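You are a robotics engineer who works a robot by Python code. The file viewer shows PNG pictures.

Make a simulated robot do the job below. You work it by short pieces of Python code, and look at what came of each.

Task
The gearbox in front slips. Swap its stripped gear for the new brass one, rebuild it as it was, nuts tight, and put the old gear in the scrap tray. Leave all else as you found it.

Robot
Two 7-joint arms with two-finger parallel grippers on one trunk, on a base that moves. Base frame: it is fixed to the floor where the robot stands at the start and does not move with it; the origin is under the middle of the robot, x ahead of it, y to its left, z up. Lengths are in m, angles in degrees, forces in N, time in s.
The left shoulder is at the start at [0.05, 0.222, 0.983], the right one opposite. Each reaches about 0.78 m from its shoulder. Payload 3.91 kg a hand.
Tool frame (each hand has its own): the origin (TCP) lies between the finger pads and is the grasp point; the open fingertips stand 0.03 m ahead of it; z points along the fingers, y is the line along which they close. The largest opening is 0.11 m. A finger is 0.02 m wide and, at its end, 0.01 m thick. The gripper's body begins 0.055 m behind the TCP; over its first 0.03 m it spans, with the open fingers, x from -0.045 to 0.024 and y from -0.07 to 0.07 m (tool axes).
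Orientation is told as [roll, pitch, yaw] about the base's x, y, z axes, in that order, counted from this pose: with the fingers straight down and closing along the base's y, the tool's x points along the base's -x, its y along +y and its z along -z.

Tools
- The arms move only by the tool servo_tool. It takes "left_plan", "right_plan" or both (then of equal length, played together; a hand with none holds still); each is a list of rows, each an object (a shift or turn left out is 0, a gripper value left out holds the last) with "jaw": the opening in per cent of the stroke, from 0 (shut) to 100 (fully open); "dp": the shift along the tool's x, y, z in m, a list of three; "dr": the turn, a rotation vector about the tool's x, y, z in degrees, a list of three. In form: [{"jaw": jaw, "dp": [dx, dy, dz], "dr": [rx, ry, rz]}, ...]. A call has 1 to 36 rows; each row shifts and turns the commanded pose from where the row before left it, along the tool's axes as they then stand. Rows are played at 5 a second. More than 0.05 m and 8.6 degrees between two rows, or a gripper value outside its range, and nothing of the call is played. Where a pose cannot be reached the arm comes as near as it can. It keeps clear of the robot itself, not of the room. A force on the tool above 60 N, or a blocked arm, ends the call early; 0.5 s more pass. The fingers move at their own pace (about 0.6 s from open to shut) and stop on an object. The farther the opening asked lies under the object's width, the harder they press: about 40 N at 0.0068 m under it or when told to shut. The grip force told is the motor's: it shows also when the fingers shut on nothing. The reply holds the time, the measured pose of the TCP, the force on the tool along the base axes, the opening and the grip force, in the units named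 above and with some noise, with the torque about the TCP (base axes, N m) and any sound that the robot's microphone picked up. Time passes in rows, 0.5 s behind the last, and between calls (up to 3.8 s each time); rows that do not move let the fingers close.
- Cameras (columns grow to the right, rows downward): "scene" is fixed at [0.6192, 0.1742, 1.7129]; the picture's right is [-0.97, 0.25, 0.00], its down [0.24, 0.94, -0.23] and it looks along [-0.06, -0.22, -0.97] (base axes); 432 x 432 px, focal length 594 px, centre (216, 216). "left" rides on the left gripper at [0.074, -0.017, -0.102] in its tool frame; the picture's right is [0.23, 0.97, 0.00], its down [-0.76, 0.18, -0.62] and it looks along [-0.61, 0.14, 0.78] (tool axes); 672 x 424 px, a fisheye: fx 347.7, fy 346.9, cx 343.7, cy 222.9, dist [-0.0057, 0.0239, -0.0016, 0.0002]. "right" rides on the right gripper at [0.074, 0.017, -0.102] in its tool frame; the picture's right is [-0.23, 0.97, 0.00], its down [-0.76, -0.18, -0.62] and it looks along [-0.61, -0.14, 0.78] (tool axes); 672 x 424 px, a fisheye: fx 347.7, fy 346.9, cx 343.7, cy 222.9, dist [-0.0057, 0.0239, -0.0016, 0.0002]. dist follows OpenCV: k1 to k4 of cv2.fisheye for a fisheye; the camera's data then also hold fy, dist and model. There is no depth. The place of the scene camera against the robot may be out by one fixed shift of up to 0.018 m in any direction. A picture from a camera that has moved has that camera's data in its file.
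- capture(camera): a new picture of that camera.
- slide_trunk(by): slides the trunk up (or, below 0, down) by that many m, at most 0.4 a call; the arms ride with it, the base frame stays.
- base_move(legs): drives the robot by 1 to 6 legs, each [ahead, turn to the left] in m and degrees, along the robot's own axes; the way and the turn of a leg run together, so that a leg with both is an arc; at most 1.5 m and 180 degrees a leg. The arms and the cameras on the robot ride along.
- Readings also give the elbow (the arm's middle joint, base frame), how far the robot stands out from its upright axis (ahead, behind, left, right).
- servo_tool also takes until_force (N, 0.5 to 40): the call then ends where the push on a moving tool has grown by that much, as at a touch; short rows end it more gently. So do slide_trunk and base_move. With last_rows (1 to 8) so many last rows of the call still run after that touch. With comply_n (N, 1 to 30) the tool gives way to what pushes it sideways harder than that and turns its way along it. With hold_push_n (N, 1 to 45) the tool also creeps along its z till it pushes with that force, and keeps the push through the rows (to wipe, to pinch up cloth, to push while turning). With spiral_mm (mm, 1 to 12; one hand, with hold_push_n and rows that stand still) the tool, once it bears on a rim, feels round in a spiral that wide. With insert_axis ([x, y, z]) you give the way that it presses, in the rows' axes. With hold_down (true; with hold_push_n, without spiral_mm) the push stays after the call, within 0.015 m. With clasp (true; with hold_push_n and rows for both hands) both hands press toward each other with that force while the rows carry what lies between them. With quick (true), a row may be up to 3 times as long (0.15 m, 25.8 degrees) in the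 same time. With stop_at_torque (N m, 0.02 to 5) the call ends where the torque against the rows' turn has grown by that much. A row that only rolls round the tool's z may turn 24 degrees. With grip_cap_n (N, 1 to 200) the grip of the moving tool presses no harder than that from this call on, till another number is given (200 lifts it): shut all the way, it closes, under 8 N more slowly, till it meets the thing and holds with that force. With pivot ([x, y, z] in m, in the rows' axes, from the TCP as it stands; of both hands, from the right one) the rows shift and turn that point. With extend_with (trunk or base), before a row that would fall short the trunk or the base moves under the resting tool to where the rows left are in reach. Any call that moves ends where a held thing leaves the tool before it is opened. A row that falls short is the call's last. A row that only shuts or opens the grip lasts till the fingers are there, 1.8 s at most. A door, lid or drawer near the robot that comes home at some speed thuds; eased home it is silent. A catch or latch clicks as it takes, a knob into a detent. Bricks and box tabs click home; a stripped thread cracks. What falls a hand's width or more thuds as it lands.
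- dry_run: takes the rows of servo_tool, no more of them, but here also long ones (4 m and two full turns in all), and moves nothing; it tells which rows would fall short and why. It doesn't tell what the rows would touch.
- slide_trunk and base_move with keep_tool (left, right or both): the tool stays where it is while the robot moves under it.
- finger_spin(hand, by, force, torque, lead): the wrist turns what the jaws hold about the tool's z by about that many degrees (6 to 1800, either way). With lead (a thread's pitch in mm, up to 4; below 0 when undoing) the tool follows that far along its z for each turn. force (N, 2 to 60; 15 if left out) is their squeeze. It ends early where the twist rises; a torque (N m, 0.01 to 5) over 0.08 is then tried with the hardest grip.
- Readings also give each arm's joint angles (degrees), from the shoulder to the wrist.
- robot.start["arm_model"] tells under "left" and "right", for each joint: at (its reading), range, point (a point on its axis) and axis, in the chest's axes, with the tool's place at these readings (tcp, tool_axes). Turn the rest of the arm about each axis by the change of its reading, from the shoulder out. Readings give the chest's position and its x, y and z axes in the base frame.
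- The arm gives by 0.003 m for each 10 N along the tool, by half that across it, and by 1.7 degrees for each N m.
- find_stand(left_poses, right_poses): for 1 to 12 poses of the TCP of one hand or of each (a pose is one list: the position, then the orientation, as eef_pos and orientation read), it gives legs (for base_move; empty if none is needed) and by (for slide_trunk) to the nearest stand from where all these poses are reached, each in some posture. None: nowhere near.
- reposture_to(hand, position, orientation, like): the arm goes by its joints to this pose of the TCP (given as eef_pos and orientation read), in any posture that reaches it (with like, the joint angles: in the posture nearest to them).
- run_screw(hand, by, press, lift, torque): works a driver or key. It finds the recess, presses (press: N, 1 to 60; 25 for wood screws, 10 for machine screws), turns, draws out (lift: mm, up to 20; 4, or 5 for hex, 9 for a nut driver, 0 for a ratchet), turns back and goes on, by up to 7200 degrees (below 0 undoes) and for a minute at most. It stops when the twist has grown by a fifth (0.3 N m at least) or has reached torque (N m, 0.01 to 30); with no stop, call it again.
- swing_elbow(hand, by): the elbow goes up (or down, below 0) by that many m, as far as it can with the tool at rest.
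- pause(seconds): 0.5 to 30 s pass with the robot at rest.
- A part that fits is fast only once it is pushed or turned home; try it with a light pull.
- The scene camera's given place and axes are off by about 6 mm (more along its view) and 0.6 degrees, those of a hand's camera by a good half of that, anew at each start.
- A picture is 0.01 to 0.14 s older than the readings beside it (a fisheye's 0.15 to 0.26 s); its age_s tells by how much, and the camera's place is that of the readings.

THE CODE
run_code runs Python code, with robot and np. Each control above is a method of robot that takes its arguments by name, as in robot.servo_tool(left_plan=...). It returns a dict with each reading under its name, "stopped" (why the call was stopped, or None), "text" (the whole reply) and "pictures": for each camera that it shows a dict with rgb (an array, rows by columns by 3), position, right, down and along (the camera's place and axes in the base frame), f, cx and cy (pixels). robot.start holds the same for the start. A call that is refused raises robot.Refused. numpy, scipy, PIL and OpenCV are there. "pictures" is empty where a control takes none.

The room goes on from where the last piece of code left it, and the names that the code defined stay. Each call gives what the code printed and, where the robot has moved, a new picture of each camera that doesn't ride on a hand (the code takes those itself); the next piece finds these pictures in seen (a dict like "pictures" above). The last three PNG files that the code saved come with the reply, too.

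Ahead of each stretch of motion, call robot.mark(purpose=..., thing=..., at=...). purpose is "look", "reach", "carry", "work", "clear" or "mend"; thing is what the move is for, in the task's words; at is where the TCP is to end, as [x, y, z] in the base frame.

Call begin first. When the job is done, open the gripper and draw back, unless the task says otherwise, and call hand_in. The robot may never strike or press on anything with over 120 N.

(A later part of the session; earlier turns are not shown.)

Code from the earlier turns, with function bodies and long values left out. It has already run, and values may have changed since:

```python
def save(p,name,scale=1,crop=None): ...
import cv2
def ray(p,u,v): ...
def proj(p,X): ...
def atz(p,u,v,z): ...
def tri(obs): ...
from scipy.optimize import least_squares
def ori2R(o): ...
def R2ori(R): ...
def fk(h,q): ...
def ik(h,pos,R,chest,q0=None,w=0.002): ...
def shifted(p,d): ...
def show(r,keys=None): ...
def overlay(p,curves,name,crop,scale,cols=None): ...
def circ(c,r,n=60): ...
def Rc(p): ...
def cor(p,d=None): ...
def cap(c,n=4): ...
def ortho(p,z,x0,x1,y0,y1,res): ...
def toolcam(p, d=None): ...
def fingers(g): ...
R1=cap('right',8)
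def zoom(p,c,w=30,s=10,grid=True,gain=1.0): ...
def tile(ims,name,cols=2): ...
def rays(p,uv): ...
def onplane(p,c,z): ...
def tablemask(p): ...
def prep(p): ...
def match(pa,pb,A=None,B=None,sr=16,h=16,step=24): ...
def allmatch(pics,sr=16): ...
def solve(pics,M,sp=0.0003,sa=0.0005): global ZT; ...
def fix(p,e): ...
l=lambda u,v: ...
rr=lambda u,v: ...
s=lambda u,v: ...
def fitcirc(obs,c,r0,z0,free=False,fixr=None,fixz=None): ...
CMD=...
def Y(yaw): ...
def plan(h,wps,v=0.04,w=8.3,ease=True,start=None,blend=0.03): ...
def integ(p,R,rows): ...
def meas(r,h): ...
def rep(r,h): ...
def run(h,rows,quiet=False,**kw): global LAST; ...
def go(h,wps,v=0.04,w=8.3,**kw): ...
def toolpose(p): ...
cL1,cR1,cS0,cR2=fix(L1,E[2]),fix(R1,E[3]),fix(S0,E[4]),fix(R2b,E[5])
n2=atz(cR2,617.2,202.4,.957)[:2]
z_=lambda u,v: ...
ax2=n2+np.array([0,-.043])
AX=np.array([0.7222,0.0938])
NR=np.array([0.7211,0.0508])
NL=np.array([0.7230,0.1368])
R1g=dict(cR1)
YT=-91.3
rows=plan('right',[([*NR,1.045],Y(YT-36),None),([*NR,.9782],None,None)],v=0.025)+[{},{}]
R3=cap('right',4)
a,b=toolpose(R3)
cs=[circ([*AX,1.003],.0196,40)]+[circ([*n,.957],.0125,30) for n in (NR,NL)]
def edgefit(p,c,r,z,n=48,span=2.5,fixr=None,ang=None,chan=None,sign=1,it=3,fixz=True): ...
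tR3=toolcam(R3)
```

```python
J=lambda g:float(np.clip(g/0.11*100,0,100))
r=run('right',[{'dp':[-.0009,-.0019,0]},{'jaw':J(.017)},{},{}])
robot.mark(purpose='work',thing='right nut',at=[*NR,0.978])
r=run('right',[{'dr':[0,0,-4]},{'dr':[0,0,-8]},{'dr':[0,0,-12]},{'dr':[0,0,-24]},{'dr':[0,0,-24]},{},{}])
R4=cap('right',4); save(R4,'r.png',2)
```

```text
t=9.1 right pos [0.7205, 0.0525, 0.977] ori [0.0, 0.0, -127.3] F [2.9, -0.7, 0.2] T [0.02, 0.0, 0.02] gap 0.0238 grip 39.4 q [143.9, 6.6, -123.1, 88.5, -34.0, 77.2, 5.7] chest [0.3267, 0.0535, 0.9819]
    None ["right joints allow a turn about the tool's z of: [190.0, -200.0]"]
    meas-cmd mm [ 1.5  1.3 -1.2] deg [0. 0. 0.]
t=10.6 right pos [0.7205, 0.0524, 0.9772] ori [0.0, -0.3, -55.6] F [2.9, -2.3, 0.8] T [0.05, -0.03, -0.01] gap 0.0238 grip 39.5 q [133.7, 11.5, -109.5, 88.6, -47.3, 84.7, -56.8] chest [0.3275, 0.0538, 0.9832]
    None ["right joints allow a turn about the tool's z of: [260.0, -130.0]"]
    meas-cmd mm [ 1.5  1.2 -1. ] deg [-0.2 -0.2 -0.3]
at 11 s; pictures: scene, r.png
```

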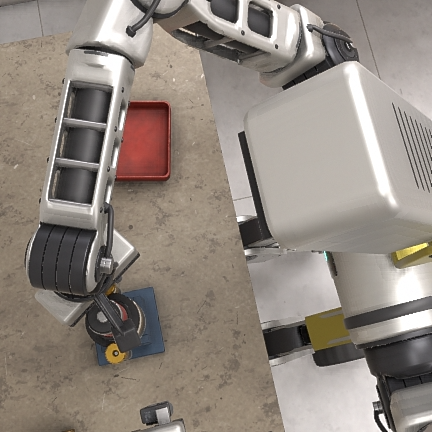

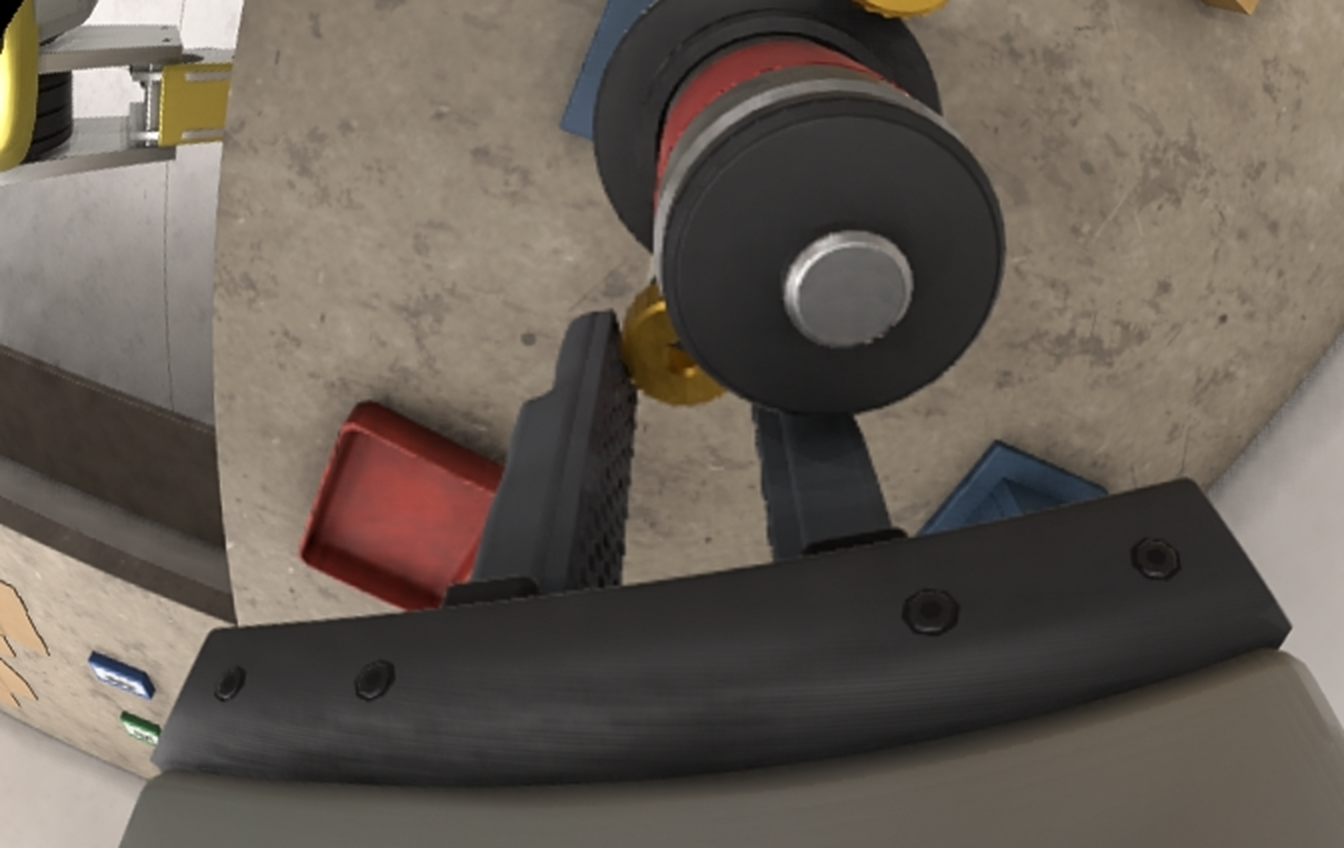

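```python
def nutz(h,x0=0.0):
    p=cap(h,2); t=toolcam(p)
    c,rad,res=edgefit(t,[x0,0],.0044,.0212,span=2.0,sign=1)
    return c,rad,res,p
def back(h,dz=0.0,shift=(0,0),sgn=1,g=.0325):
    return [{'jaw':J(g),'dp':[shift[0],shift[1],dz]}]+[{'dr':[0,0,24*sgn]}]*3+[{}]
def undo(h,pull=.0015,g=.0205):
    return [{'jaw':J(g)},{'dp':[0,0,-pull]}]+[{'dr':[0,0,-24]}]*3+[{},{},{}]
sh=CMD['right'][1].T@np.array([.0004,-.0003,0])
r=run('right',back('right',0,sh[:2]),quiet=True); print(nutz('right')[:3])
NS=1
for k in range(4):
    r=run('right',undo('right'),quiet=True); NS+=1
    print(NS,r['time_s'],r['stopped'],r['right_eef_pos'],r['right_force'],r['right_torque'],r['right_finger_gap'],r['right_finger_force'])
    if r['right_force'][2]>-1.2 or r['stopped']: break
    r=run('right',back('right',.0013),quiet=True); c=nutz('right'); print('   ',c[:3],r['right_force'])
print(r['text'])
zoom(c[3],(338,178),40,12).save('a.png')
```

```text
(array([0.0002, 0.0004]), np.float64(0.0043), 0.09)
2 14.2 None [0.7198, 0.0509, 0.979] [-0.7, 0.4, -2.6] [0.05, -0.04, 0.0] 0.024 19.5
    (array([-0.    ,  0.0003]), np.float64(0.0042), 0.09) [0.3, -0.4, 1.0]
3 17.6 None [0.7201, 0.0506, 0.9782] [1.9, -1.9, -2.6] [-0.04, -0.17, -0.01] 0.0243 19.3
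    (array([-0.    , -0.0003]), np.float64(0.0043), 0.09) [-0.5, -0.4, -0.1]
4 21.0 None [0.7215, 0.0504, 0.9794] [2.2, 0.3, -3.6] [-0.02, -0.01, -0.01] 0.0242 19.3
    (array([-0.0002, -0.0001]), np.float64(0.0043), 0.09) [0.3, 0.2, 0.1]
5 24.4 None [0.7199, 0.0521, 0.9797] [2.9, -0.4, -3.4] [0.0, -0.01, -0.02] 0.0242 19.7
    (array([0.0009, 0.0005]), np.float64(0.0043), 0.09) [0.9, -0.2, 0.3]
time_s: 25.9
left_eef_pos: [0.668, 0.27, 1.1246]
left_orientation: [0.0, 0.0, 0.2]
left_force: [0.1, -0.2, 0.1]
left_torque: [0.02, 0.0, 0.04]
left_finger_gap: 0.1101
left_finger_force: 0.0
left_joint angles: [-12.8, 146.0, 46.8, 89.8, 146.4, -104.4, 38.5]
left_elbow: [0.4439, 0.4301, 1.2259]
right_eef_pos: [0.718, 0.0514, 0.9794]
right_orientation: [0.0, -0.1, -127.4]
right_force: [0.9, -0.2, 0.3]
right_torque: [0.0, 0.01, 0.0]
right_finger_gap: 0.032
right_finger_force: 0.1
right_joint angles: [143.6, 6.8, -122.6, 88.5, -34.4, 77.5, 6.3]
right_elbow: [0.5653, -0.188, 1.2149]
right joints allow a turn about the tool's z of: [190.0, -200.0]
trunk travel left (down, up): [-0.225, 0.257]
robot x, y, heading: [0.3269, 0.0536, 0.2]
stands out: [0.477, 0.293, 0.452, 0.306]
chest position: [0.3272, 0.0528, 0.9841]
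chest axes: [[1.0, 0.0042, 0.0], [-0.0042, 1.0, 0.0], [0.0, 0.0, 1.0]]
at 26 s; pictures: scene, a.png
```

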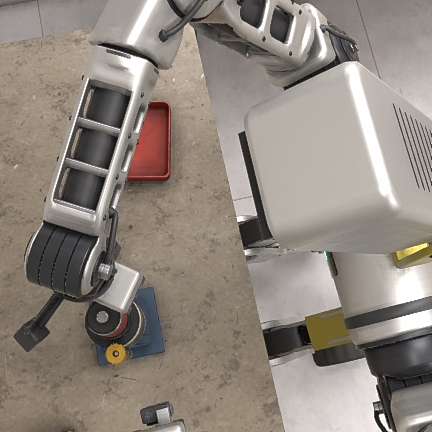

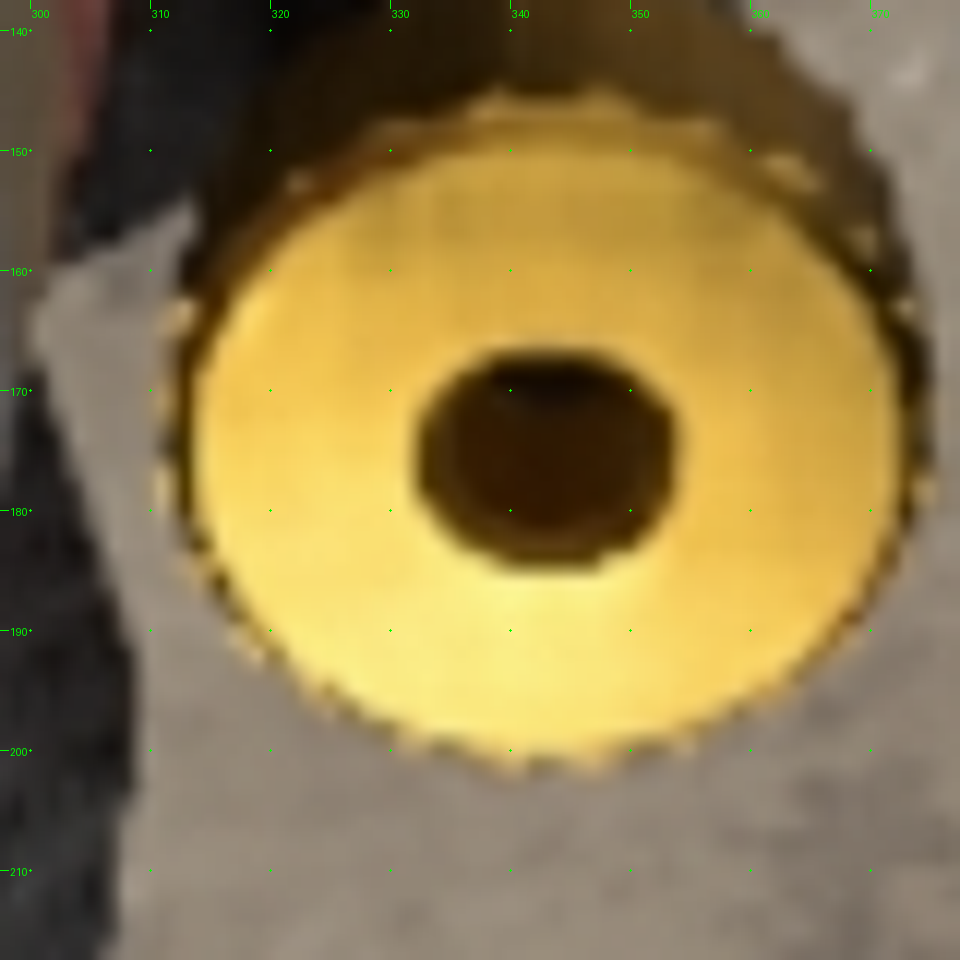

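```python
def rise(p,zt):
    t=toolcam(p); o,d=ray(t,155.5,49.5); g=(o+d*(zt-o[2])/d[2])[:2]
    cl,rl,e=edgefit(t,g,.0044,zt,span=2.5,sign=1,it=4); out=[]
    for dz in (0,.001,.002,.003):
        c,rr_,e2=edgefit(t,[0,0],.0044,zt-dz,span=2.0,sign=1,it=4); out.append(round(float(np.linalg.norm(cl-c))*1000,2))
    return cl,rl,e,out
print(rise(R3,.0212)); R5=c[3]; print(rise(R5,.022))
tile([zoom(R3,(338,178),20,14,gain=3),zoom(R5,(343,175),20,14,gain=3)],'a.png'); save(R5,'r.png',2)
```

```text
(array([ 0.0692, -0.0522]), np.float64(0.0044), 0.06, [86.24, 85.81, 85.45, 85.02])
(array([ 0.0704, -0.0499]), np.float64(0.0044), 0.01, [86.2, 85.77, 85.34, 84.92])
at 26 s; pictures: a.png, r.png
```

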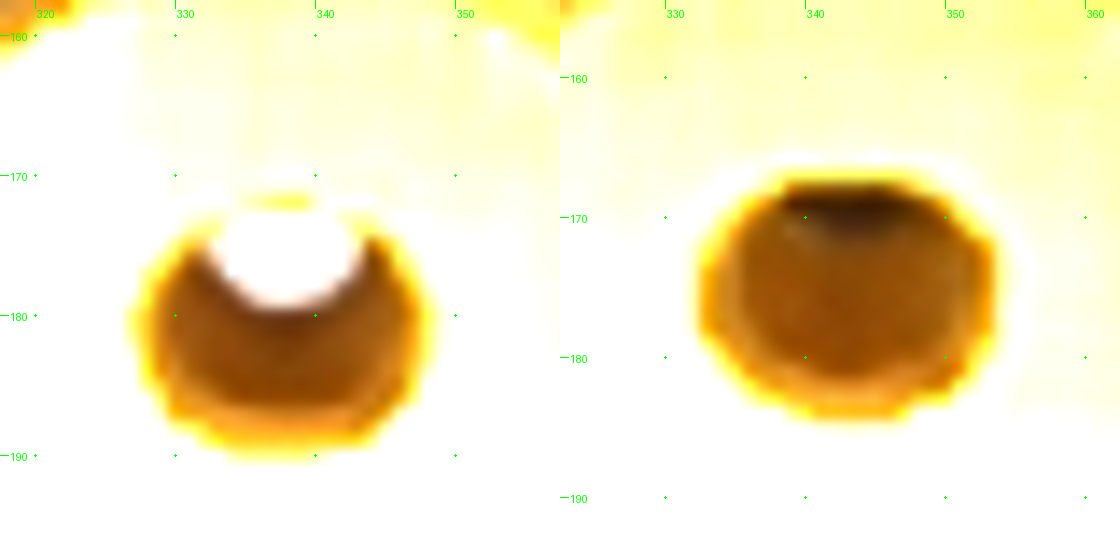

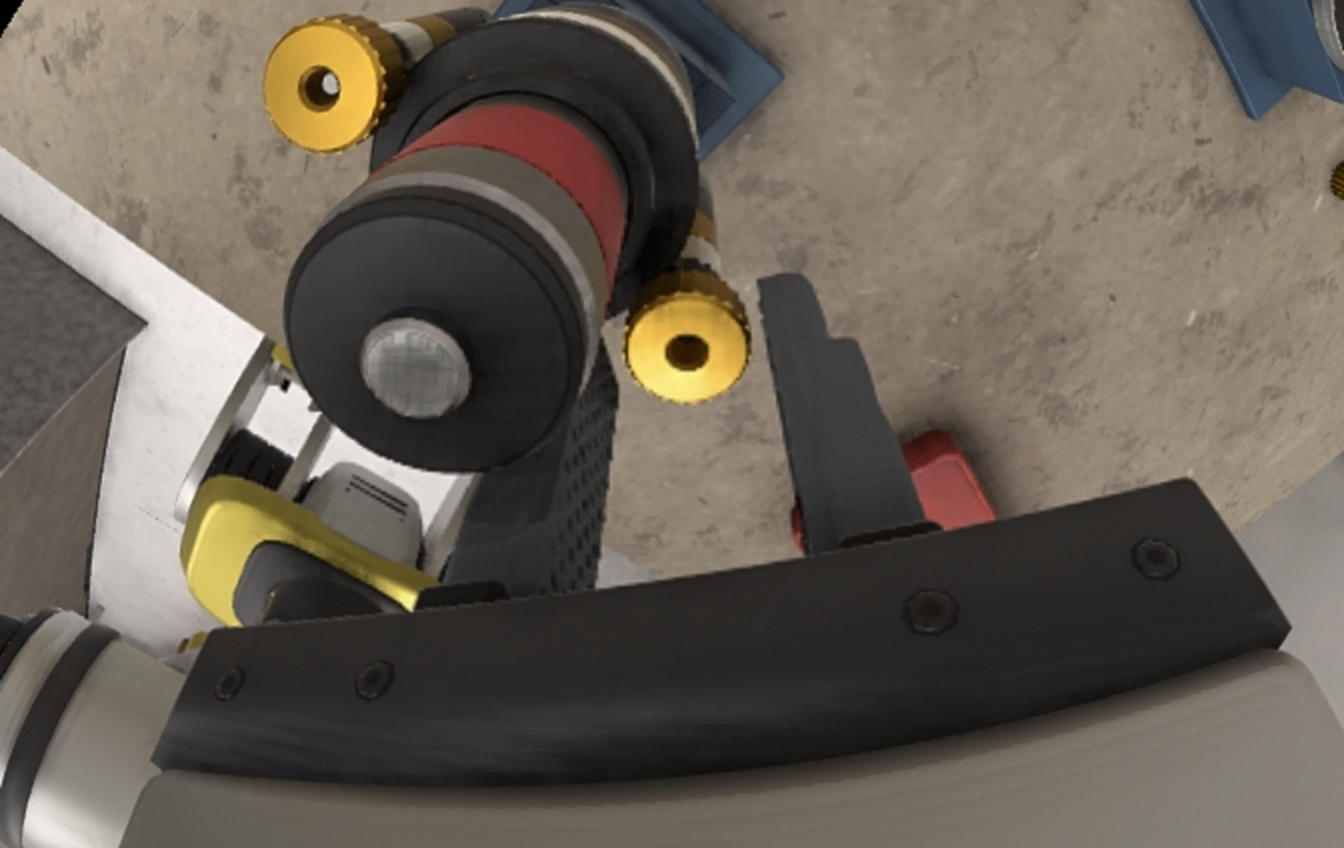

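```python
def undo(h,pull=.0016,g=.0205):
    return [{'jaw':J(g)},{'dp':[0,0,-pull]}]+[{'dr':[0,0,-24]}]*3+[{},{}]
for k in range(7):
    r=run('right',undo('right'),quiet=True); NS+=1
    print(NS,r['time_s'],r['stopped'],r['right_eef_pos'],r['right_force'],r['right_torque'],r['right_finger_gap'],r['right_finger_force'])
    if r['right_force'][2]>-1.3 or r['stopped']: print('free?');break
    r=run('right',back('right',.0014),quiet=True); c=nutz('right'); print('   ',c[:3],r['right_force'],rise(c[3],.0212+.0002*(NS-1)))
R6=cap('right');save(R6,'r.png',2)
```

```text
6 27.6 None [0.7206, 0.0498, 0.9782] [4.7, -0.7, -3.6] [0.03, -0.13, -0.06] 0.0243 19.5
    (array([ 0.0004, -0.0006]), np.float64(0.0042), 0.09) [0.6, -0.9, 0.2] (array([ 0.0701, -0.0497]), np.float64(0.0043), 0.02, [85.69, 85.34, 84.97, 84.54])
7 30.9 None [0.72, 0.0511, 0.98] [2.1, -0.6, -0.2] [-0.05, 0.07, -0.03] 0.0242 20.0
free?
at 31 s; pictures: scene, r.png
```

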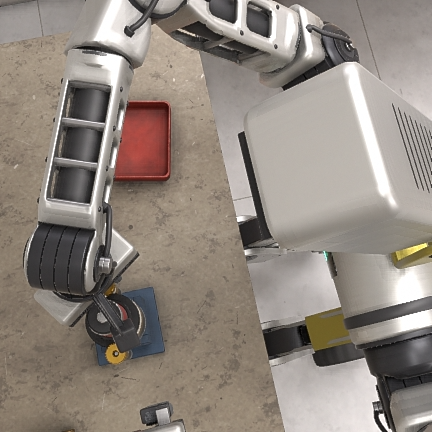

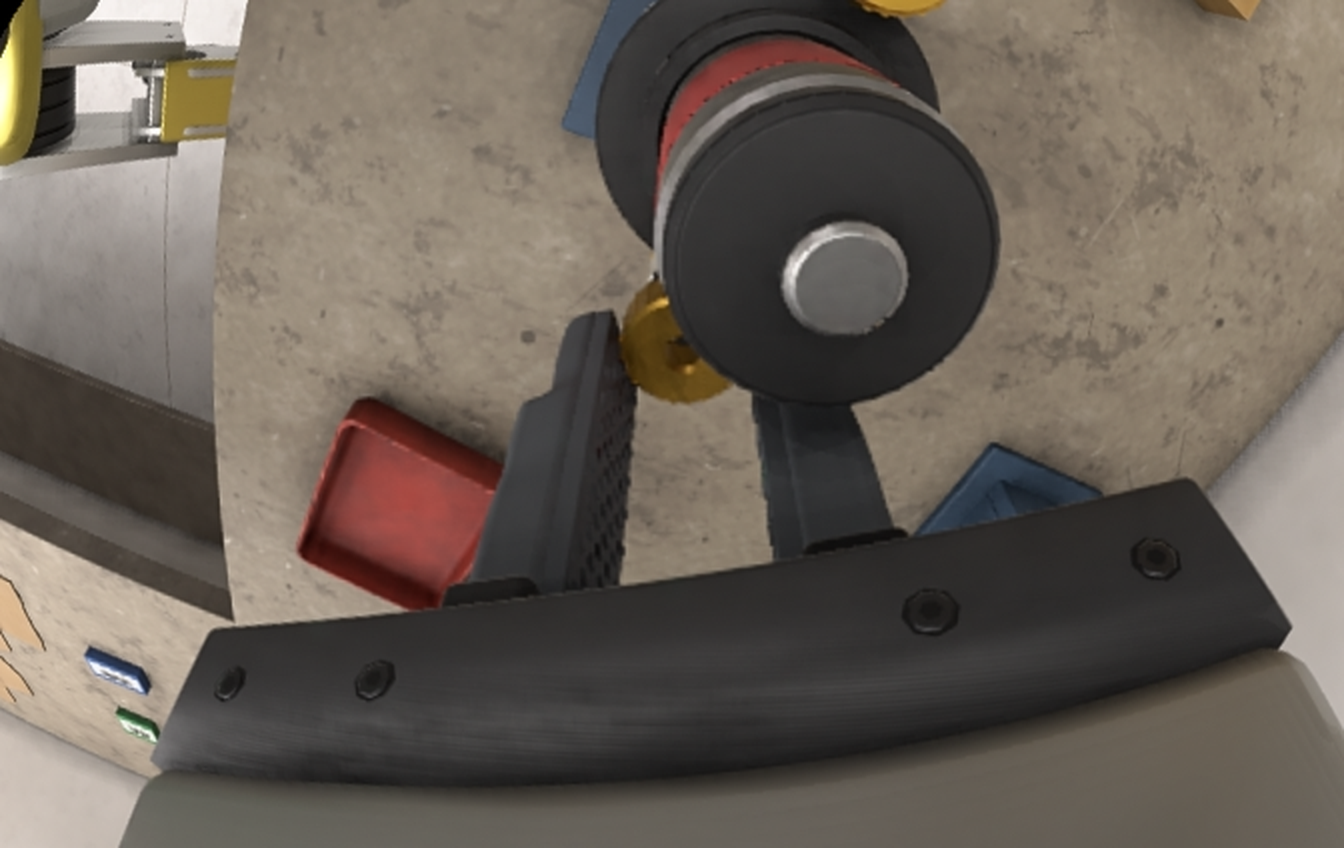

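```python
NUTR_OFF=[CMD['right'][0].copy(),CMD['right'][1].copy()]; print(NUTR_OFF[0],R2ori(NUTR_OFF[1]))
robot.mark(purpose='carry',thing='right nut',at=[0.77,-0.06,0.838])
r=run('right',[{'dp':[0,0,-.003]}]+[{'dp':[0,0,-.005]}]*4,until_force=7)
R6=cap('right');save(R6,'r.png',2)
```

```text
[0.71944321 0.05093545 0.9808    ] [  0.    0.  -55.3]
t=31.9 right pos [0.7198, 0.0511, 0.9805] ori [0.1, -0.3, -55.4] F [2.8, -1.8, -0.2] T [0.0, -0.03, 0.01] gap 0.0242 grip 19.3 q [133.1, 11.8, -108.4, 88.3, -47.9, 85.6, -56.7] chest [0.3262, 0.0535, 0.9838]
    stopped in row 3 (right hand): the force on the tool changed by as much as was asked; the commanded pose now lies on the row's line, as far along as the tool got ["right joints allow a turn about the tool's z of: [260.0, -130.0]", "stopped in row 3 (right hand): the force on the tool changed by as much as was asked; the commanded pose now lies on the row's line, as far along as the tool got"]
    meas-cmd mm [  0.4   0.2 -23.3] deg [-0.2 -0.3 -0.1]
at 32 s; pictures: scene, r.png
```

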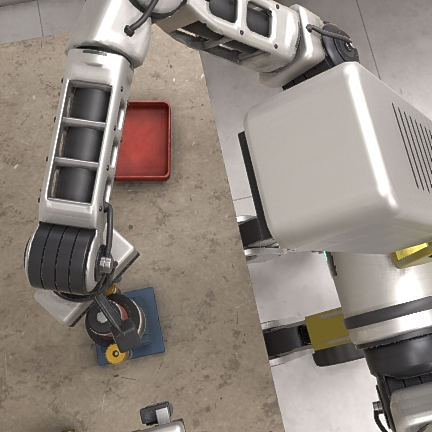

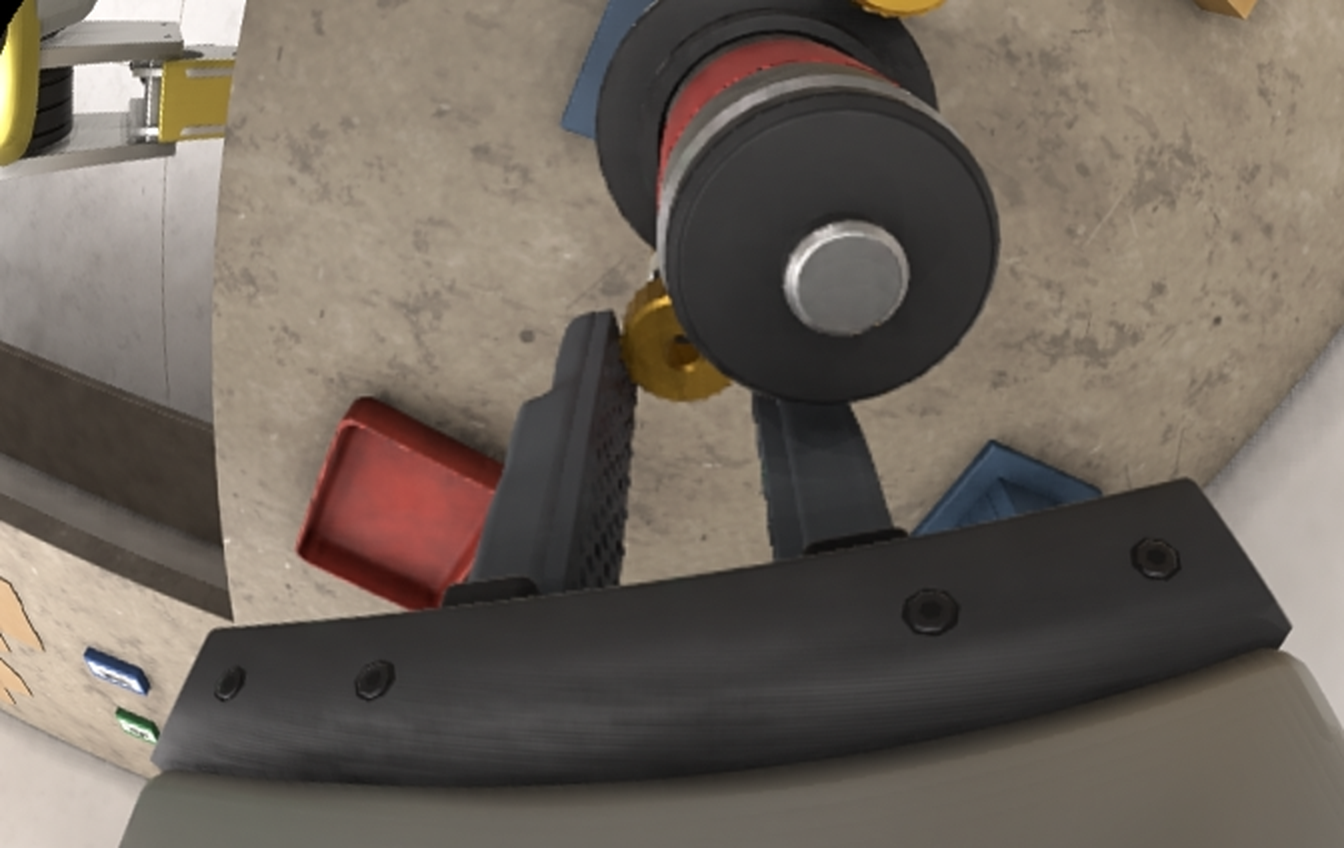

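```python
robot.mark(purpose='work',thing='right nut',at=[*NR,0.981])
CMD['right']=[np.array([.7196,.051,.9808]),Y(-55.3)]
sh=CMD['right'][1].T@np.array([.0003,-.0002,0])
r=run('right',back('right',.0012,sh[:2]),quiet=True)
for k in range(10):
    r=run('right',undo('right',.0028),quiet=True); NS+=1
    print(NS,r['time_s'],r['stopped'],r['right_eef_pos'],r['right_force'],r['right_torque'],r['right_finger_gap'],r['right_finger_force'])
    if r['right_force'][2]>-1.3 or r['stopped']: print('free?');break
    r=run('right',back('right',.0026),quiet=True); c=nutz('right'); print('   ',c[:3],r['right_force'],rise(c[3],.0212+.0002*(NS-1)))
R6=cap('right');save(R6,'r.png',2)
```

```text
8 34.9 None [0.7198, 0.0511, 0.9812] [1.8, 0.2, -5.9] [-0.01, 0.02, 0.0] 0.0241 19.8
    (array([0.0006, 0.0003]), np.float64(0.0042), 0.07) [-0.1, 0.6, 0.4] (array([ 0.07  , -0.0544]), np.float64(0.0073), 0.85, [88.87, 88.46, 88.19, 87.79])
9 38.0 None [0.7195, 0.0509, 0.9807] [3.4, 0.0, -5.5] [-0.05, -0.13, 0.0] 0.0242 20.4
    (array([0.0007, 0.0001]), np.float64(0.0042), 0.1) [-0.1, 0.2, 0.0] (array([ 0.0707, -0.0491]), np.float64(0.0043), 0.06, [86.18, 85.89, 85.45, 85.02])
10 41.1 None [0.7206, 0.0514, 0.9805] [4.0, 0.9, -5.4] [0.0, -0.16, -0.03] 0.0241 19.8
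    (array([0.0007, 0.001 ]), np.float64(0.0042), 0.05) [-0.3, 0.3, 1.6] (array([ 0.0693, -0.0506]), np.float64(0.0082), 0.45, [86.6, 86.18, 85.76, 85.34])
11 44.1 None [0.7207, 0.0495, 0.9819] [3.4, 0.2, -7.6] [-0.02, -0.1, -0.03] 0.0241 19.9
    (array([ 0.0001, -0.0004]), np.float64(0.0042), 0.1) [0.0, 0.9, 0.5] (array([ 0.07  , -0.0496]), np.float64(0.0043), 0.06, [86.29, 85.91, 85.48, 85.05])
12 47.3 None [0.7202, 0.0515, 0.9831] [2.8, 0.2, -5.2] [-0.01, 0.04, -0.04] 0.0241 19.8
    (array([ 0.0009, -0.0002]), np.float64(0.0042), 0.1) [0.0, -0.4, 0.3] (array([ 0.0684, -0.0524]), np.float64(0.0045), 1.06, [86.18, 85.76, 85.35, 85.07])
13 50.3 None [0.7206, 0.0516, 0.9824] [2.2, 2.6, -5.3] [0.04, -0.14, -0.03] 0.0241 19.5
    (array([0.0002, 0.0005]), np.float64(0.0042), 0.09) [1.0, -0.1, 0.1] (array([ 0.0689, -0.0534]), np.float64(0.0037), 0.48, [88.18, 87.83, 87.5, 87.08])
14 53.3 None [0.7207, 0.0496, 0.9827] [2.0, 0.1, -8.4] [0.02, -0.1, 0.0] 0.0242 19.9
    (array([0.0006, 0.0004]), np.float64(0.0042), 0.1) [0.5, -0.2, 0.1] (array([ 0.0707, -0.053 ]), np.float64(0.0075), 0.84, [89.14, 88.72, 88.36, 88.02])
15 56.4 None [0.7202, 0.0515, 0.9811] [1.2, -0.6, -6.8] [-0.04, -0.11, 0.0] 0.024 19.5
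    (array([-0.0002,  0.0002]), np.float64(0.0042), 0.08) [0.9, 0.2, -0.3] (array([ 0.0683, -0.0532]), np.float64(0.0069), 0.96, [87.88, 87.52, 87.11, 86.7])
16 59.6 None [0.7199, 0.0517, 0.9811] [2.2, 3.0, -8.1] [0.07, 0.01, -0.02] 0.0239 20.1
    (array([0.0008, 0.0003]), np.float64(0.0042), 0.1) [0.4, -0.6, 0.4] (array([ 0.0693, -0.0544]), np.float64(0.0066), 0.94, [88.83, 88.42, 88.01, 87.66])
17 62.8 None [0.721, 0.052, 0.9823] [3.1, -0.2, -6.2] [-0.01, -0.06, -0.02] 0.0238 19.9
    (array([-0.0004, -0.0003]), np.float64(0.0042), 0.07) [0.3, 0.3, -0.4] (array([ 0.069, -0.054]), np.float64(0.0036), 0.55, [89.02, 88.6, 88.18, 87.83])
at 64 s; pictures: scene, r.png
```

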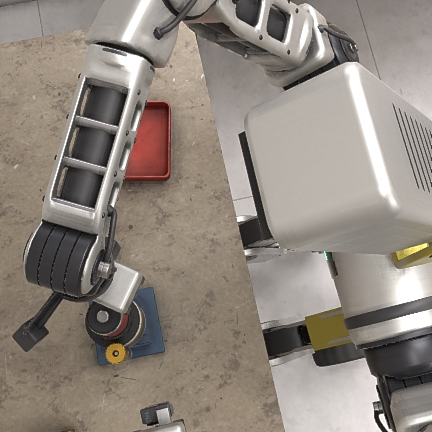

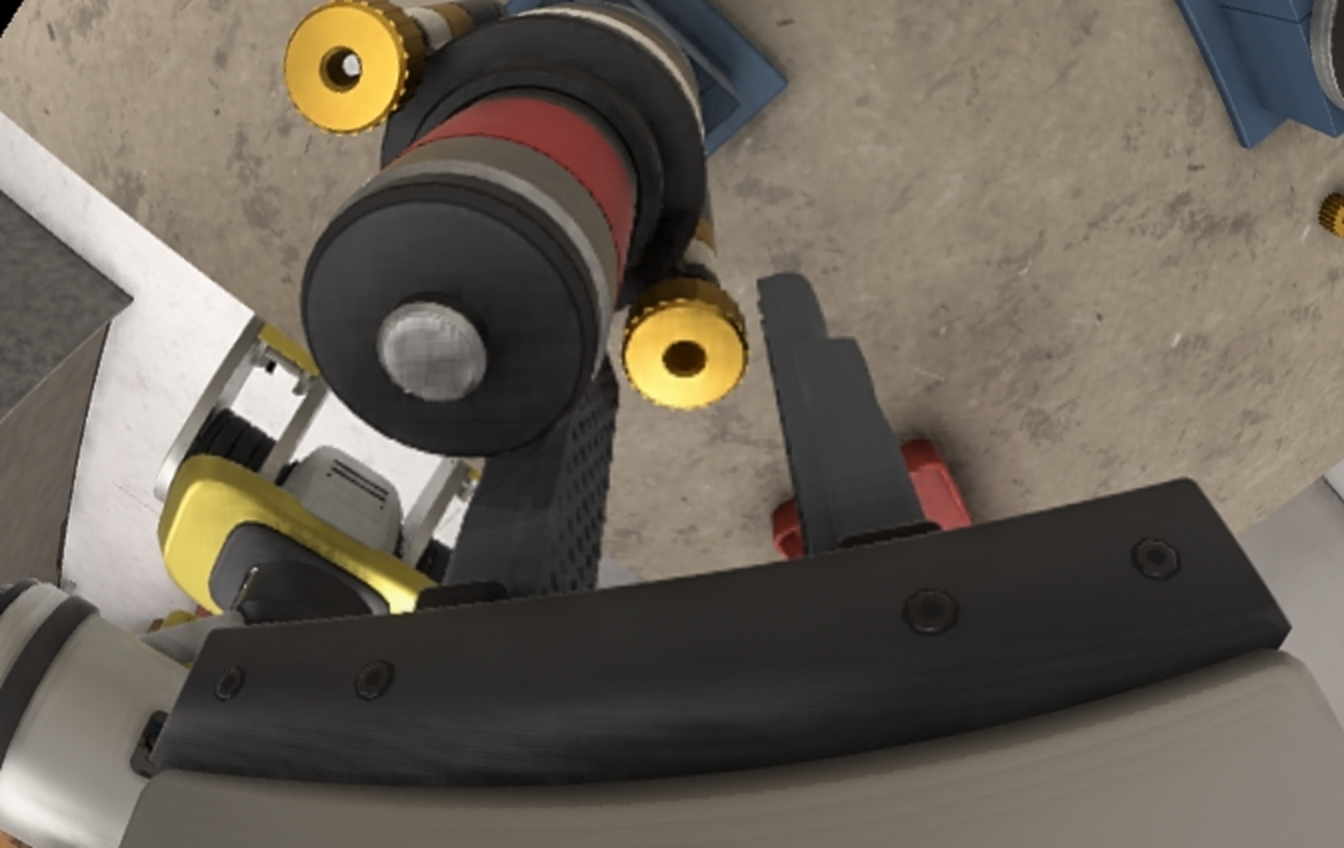

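```python
def strokes_off(h,n,first_open=False,pull=.0028,lead=.0002,sh=None):
    global NS
    for k in range(n):
        rows=[] if (first_open and k==0) else back(h,pull-lead)
        rows+=[{'jaw':J(.0205),'dp':[0,0,-pull]}]+[{'dr':[0,0,-24]}]*3+[{},{},{}]
        r=run(h,rows,quiet=True); NS+=1
        print(NS,r['time_s'],r['stopped'],r[h+'_eef_pos'],r[h+'_force'],r[h+'_torque'],r[h+'_finger_gap'],r[h+'_finger_force'])
        if r[h+'_force'][2]>-1.5 or r['stopped']: print('free?');return True
    return False
strokes_off('right',12,True)
R6=cap('right');save(R6,'r.png',2)
```

```text
18 65.5 None [0.7213, 0.05, 0.9838] [2.1, 3.3, -0.3] [0.01, 0.02, -0.02] 0.0239 19.5
free?
at 66 s; pictures: scene, r.png
```

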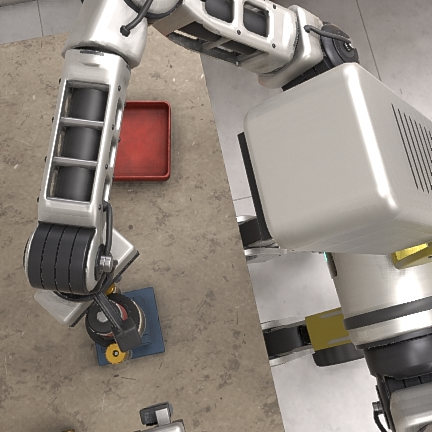

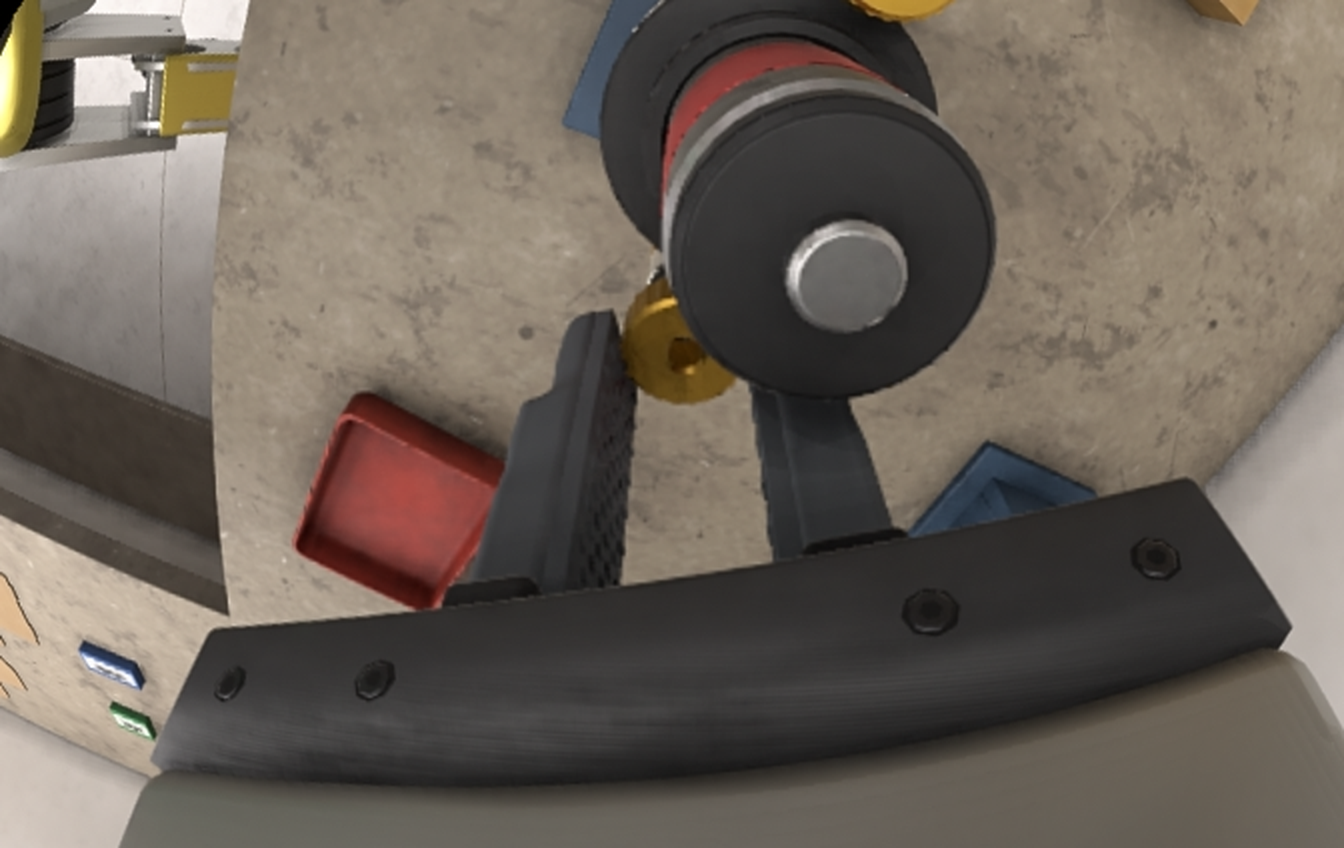

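```python
NUTR_OFF=[CMD['right'][0].copy(),CMD['right'][1].copy()]; print(NUTR_OFF[0],R2ori(NUTR_OFF[1]))
robot.mark(purpose='carry',thing='right nut',at=[0.77,-0.06,0.838])
r=run('right',[{'dp':[0,0,-.003]}]+[{'dp':[0,0,-.005]}]*4,until_force=7)
R6=cap('right');save(R6,'r.png',2)
```

```text
[0.7199 0.0508 0.9844] [  0.    0.  -55.3]
t=66.7 right pos [0.7185, 0.0513, 0.9899] ori [0.4, -0.3, -54.9] F [0.0, -2.4, 9.2] T [-0.04, -0.02, -0.02] gap 0.0206 grip 0.3 q [132.1, 12.2, -105.2, 87.3, -49.4, 88.2, -56.0] chest [0.326, 0.0521, 0.983]
    stopped in row 4 (right hand): the force on the tool changed by as much as was asked; the commanded pose now lies on the row's line, as far along as the tool got ["right joints allow a turn about the tool's z of: [260.0, -130.0]", "stopped in row 4 (right hand): the force on the tool changed by as much as was asked; the commanded pose now lies on the row's line, as far along as the tool got"]
    meas-cmd mm [ -1.4   0.5 -17.5] deg [-0.  -0.5  0.4]
at 67 s; pictures: scene, r.png
```

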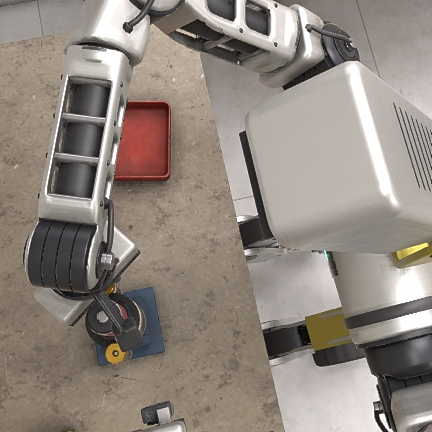

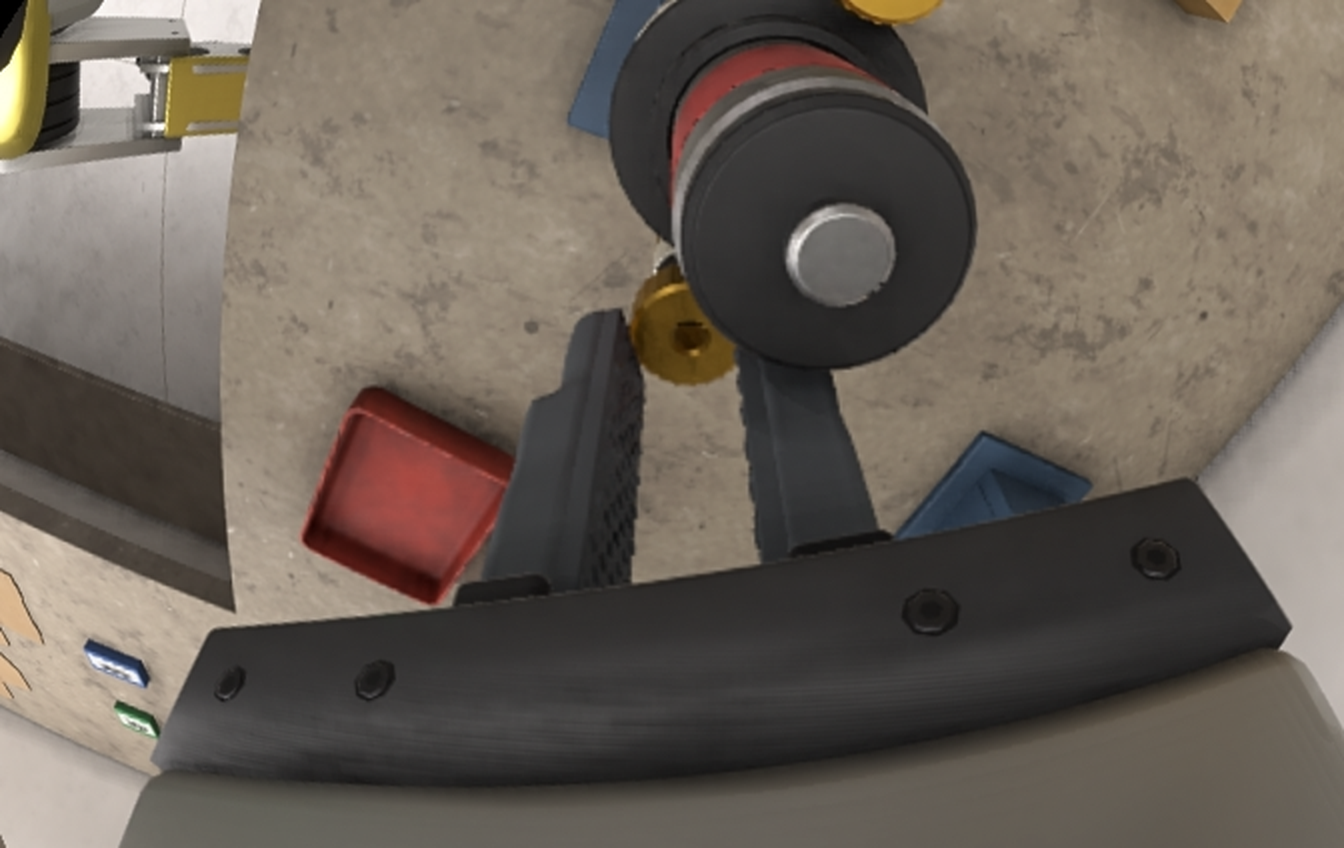

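```python
robot.mark(purpose='mend',thing='right nut',at=[*NR,0.9812])
CMD['right']=[np.array([.7199,.0508,.9872]),Y(-55.3)]
r=run('right',[{'jaw':J(.0325),'dp':[0,0,-.0025]},{'dr':[0,0,24]},{'dr':[0,0,24]},{'dr':[0,0,24]},{'dp':[0,0,.0085]},{},{},{}])
c=nutz('right');print(c[:3])
zoom(c[3],(338,178),60,8).save('a.png')
```

```text
t=68.4 right pos [0.7184, 0.0505, 0.9813] ori [-0.1, 0.1, -127.2] F [-0.3, 0.0, -0.3] T [0.0, -0.01, 0.04] gap 0.0324 grip 0.0 q [141.7, 8.3, -119.4, 88.5, -37.2, 79.3, 8.1] chest [0.3265, 0.0523, 0.9825]
    None ["right joints allow a turn about the tool's z of: [190.0, -200.0]"]
    meas-cmd mm [-1.5 -0.3  0.1] deg [0.1 0.  0.1]
(array([0.0002, 0.0006]), np.float64(0.0043), 0.08)
at 68 s; pictures: scene, a.png
```

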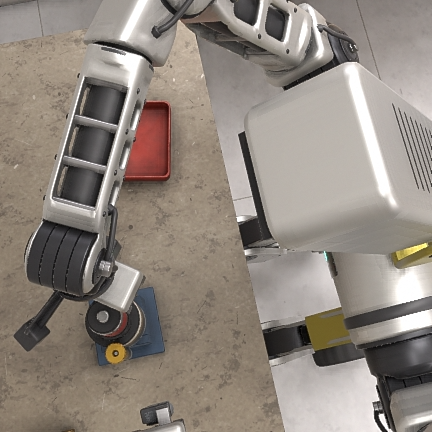

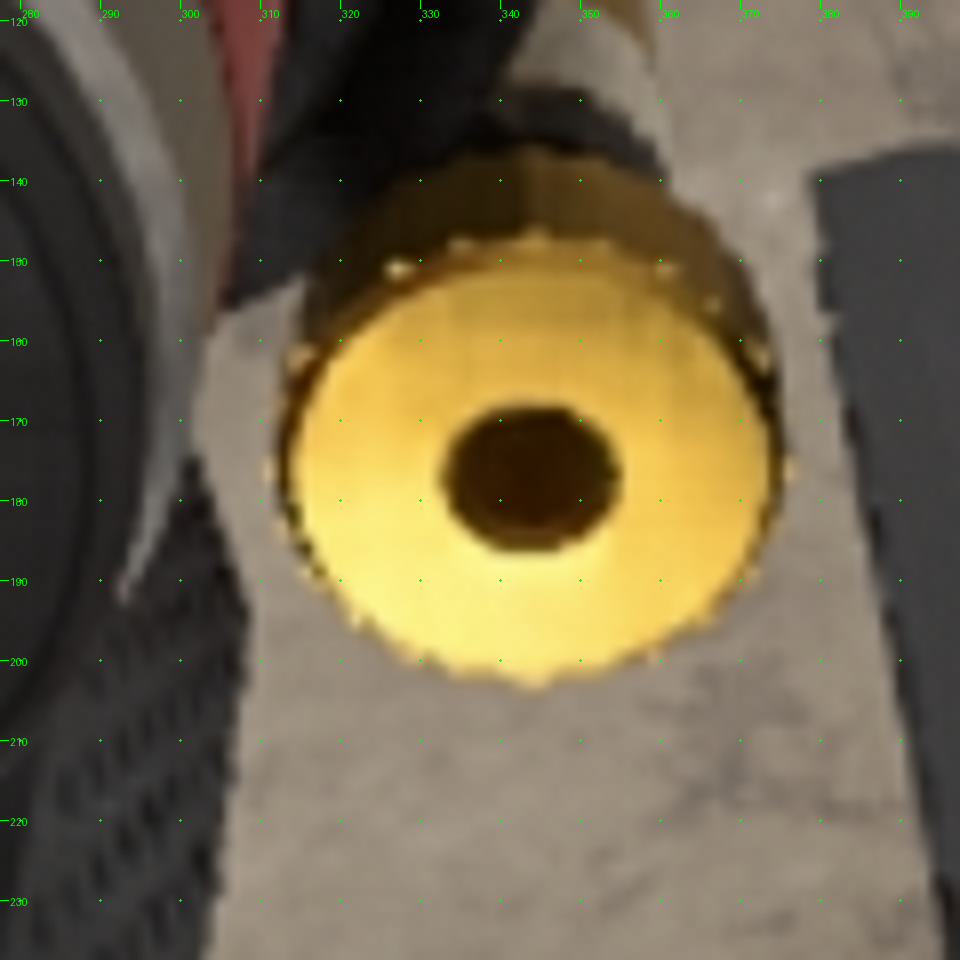

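```python
robot.mark(purpose='work',thing='right nut',at=[*NR,0.982])
def strokes_off(h,n,first=None,pull=.0026,lead=.0002):
    global NS
    for k in range(n):
        rows=list(first) if (first is not None and k==0) else back(h,pull-lead)
        rows+=[{'jaw':J(.0190)}]+[{'dr':[0,0,-24]}]*3+[{'dp':[0,0,-pull]},{},{},{}]
        r=run(h,rows,quiet=True); NS+=1
        print(NS,r['time_s'],r['stopped'],r[h+'_eef_pos'],r[h+'_force'],r[h+'_torque'],r[h+'_finger_gap'],r[h+'_finger_force'])
        if r['stopped']: return False
        if r[h+'_force'][2]>-2.0:
            r=run(h,[{'dp':[0,0,-.0025]},{},{},{}],quiet=True); print('  second pull',r[h+'_force'],r[h+'_finger_gap'])
            if r[h+'_force'][2]>-2.5: print('free');return True
            run(h,[{'dp':[0,0,.0025]}],quiet=True)
    return False
free=strokes_off('right',14,[{'dp':[0,0,.0016]}])
R6=cap('right');save(R6,'r.png',2)
```

```text
19 70.5 None [0.7209, 0.0513, 0.9802] [2.4, 0.4, -2.2] [-0.01, 0.03, 0.02] 0.023 23.7
20 73.7 None [0.7197, 0.0505, 0.9827] [2.5, -0.9, -0.5] [-0.01, -0.1, -0.04] 0.023 24.0
  second pull [1.6, -0.5, -1.3] 0.023
free
at 75 s; pictures: scene, r.png
```

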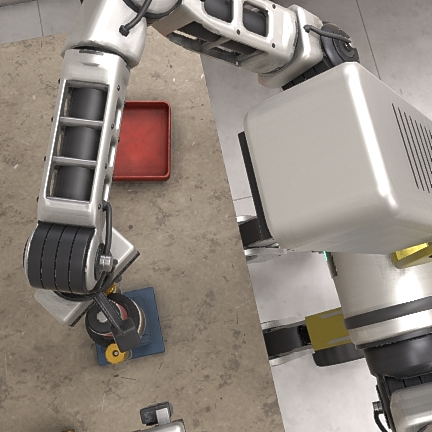

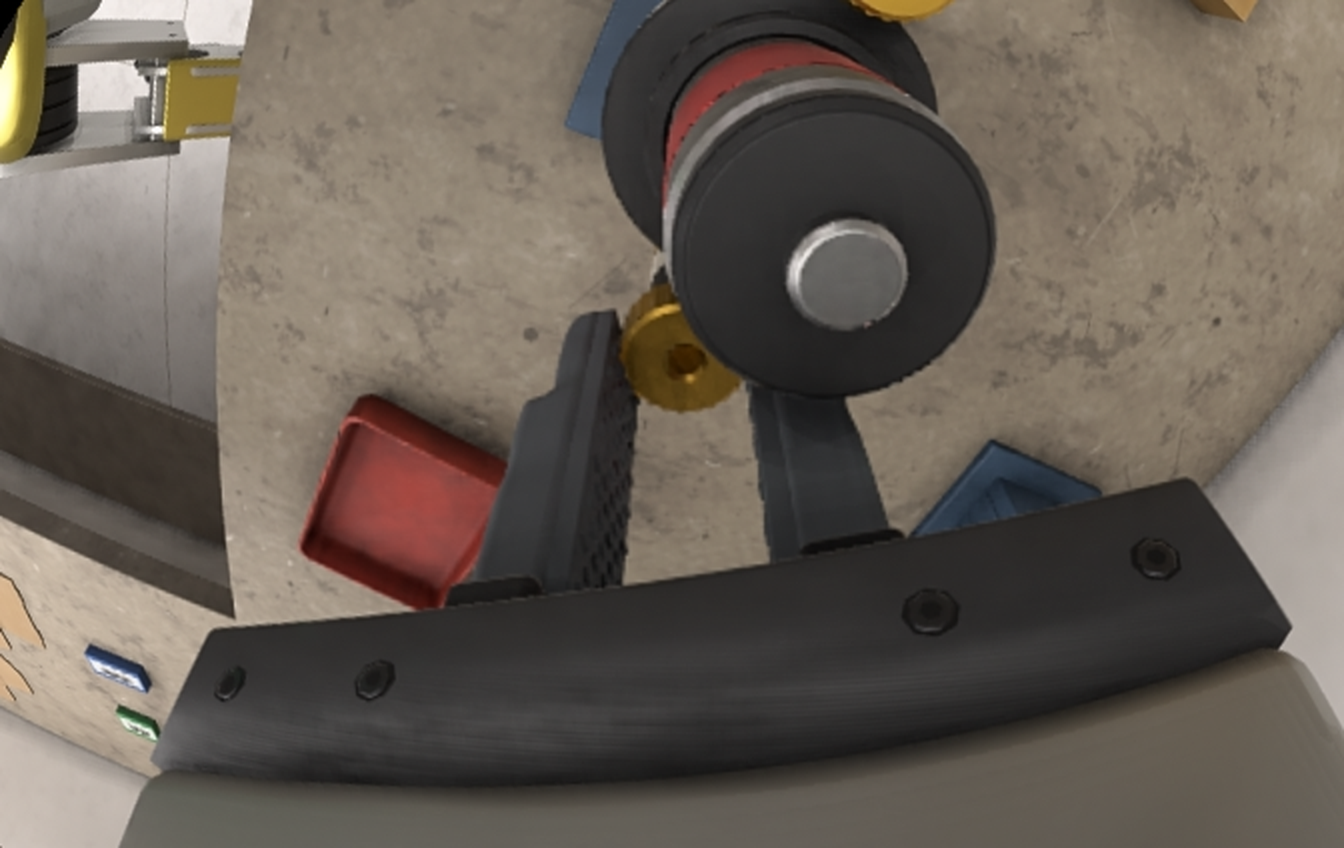

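```python
NUTR_OFF=[CMD['right'][0].copy(),CMD['right'][1].copy()]; print(NUTR_OFF[0],R2ori(NUTR_OFF[1]))
robot.mark(purpose='carry',thing='right nut',at=[0.78,-0.07,0.838])
r=run('right',[{'dp':[0,0,-.004]}]+[{'dp':[0,0,-.005]}]*4,until_force=6)
R6=cap('right');save(R6,'r.png',2)
t=toolcam(R6)
for z in (.017,.019,.021): print(z,edgefit(t,[0,0],.0044,z,span=2.0,sign=1))
```

```text
[0.7199 0.0508 0.9849] [  0.    0.  -55.3]
t=76.1 right pos [0.7184, 0.0512, 1.008] ori [-0.1, 0.0, -55.2] F [-0.4, 0.6, -1.1] T [-0.02, 0.0, 0.01] gap 0.023 grip 23.1 q [132.6, 11.8, -103.9, 84.6, -48.3, 91.3, -56.5] chest [0.3265, 0.0523, 0.983]
    None ["right joints allow a turn about the tool's z of: [260.0, -120.0]"]
    meas-cmd mm [-1.5  0.4 -0.9] deg [-0.1  0.1  0.1]
0.017 (array([0.002 , 0.0004]), np.float64(0.0033), 0.11)
0.019 (array([0.0008, 0.    ]), np.float64(0.0034), 0.14)
0.021 (array([-0.0003, -0.0002]), np.float64(0.0034), 0.12)
at 76 s; pictures: scene, r.png
```

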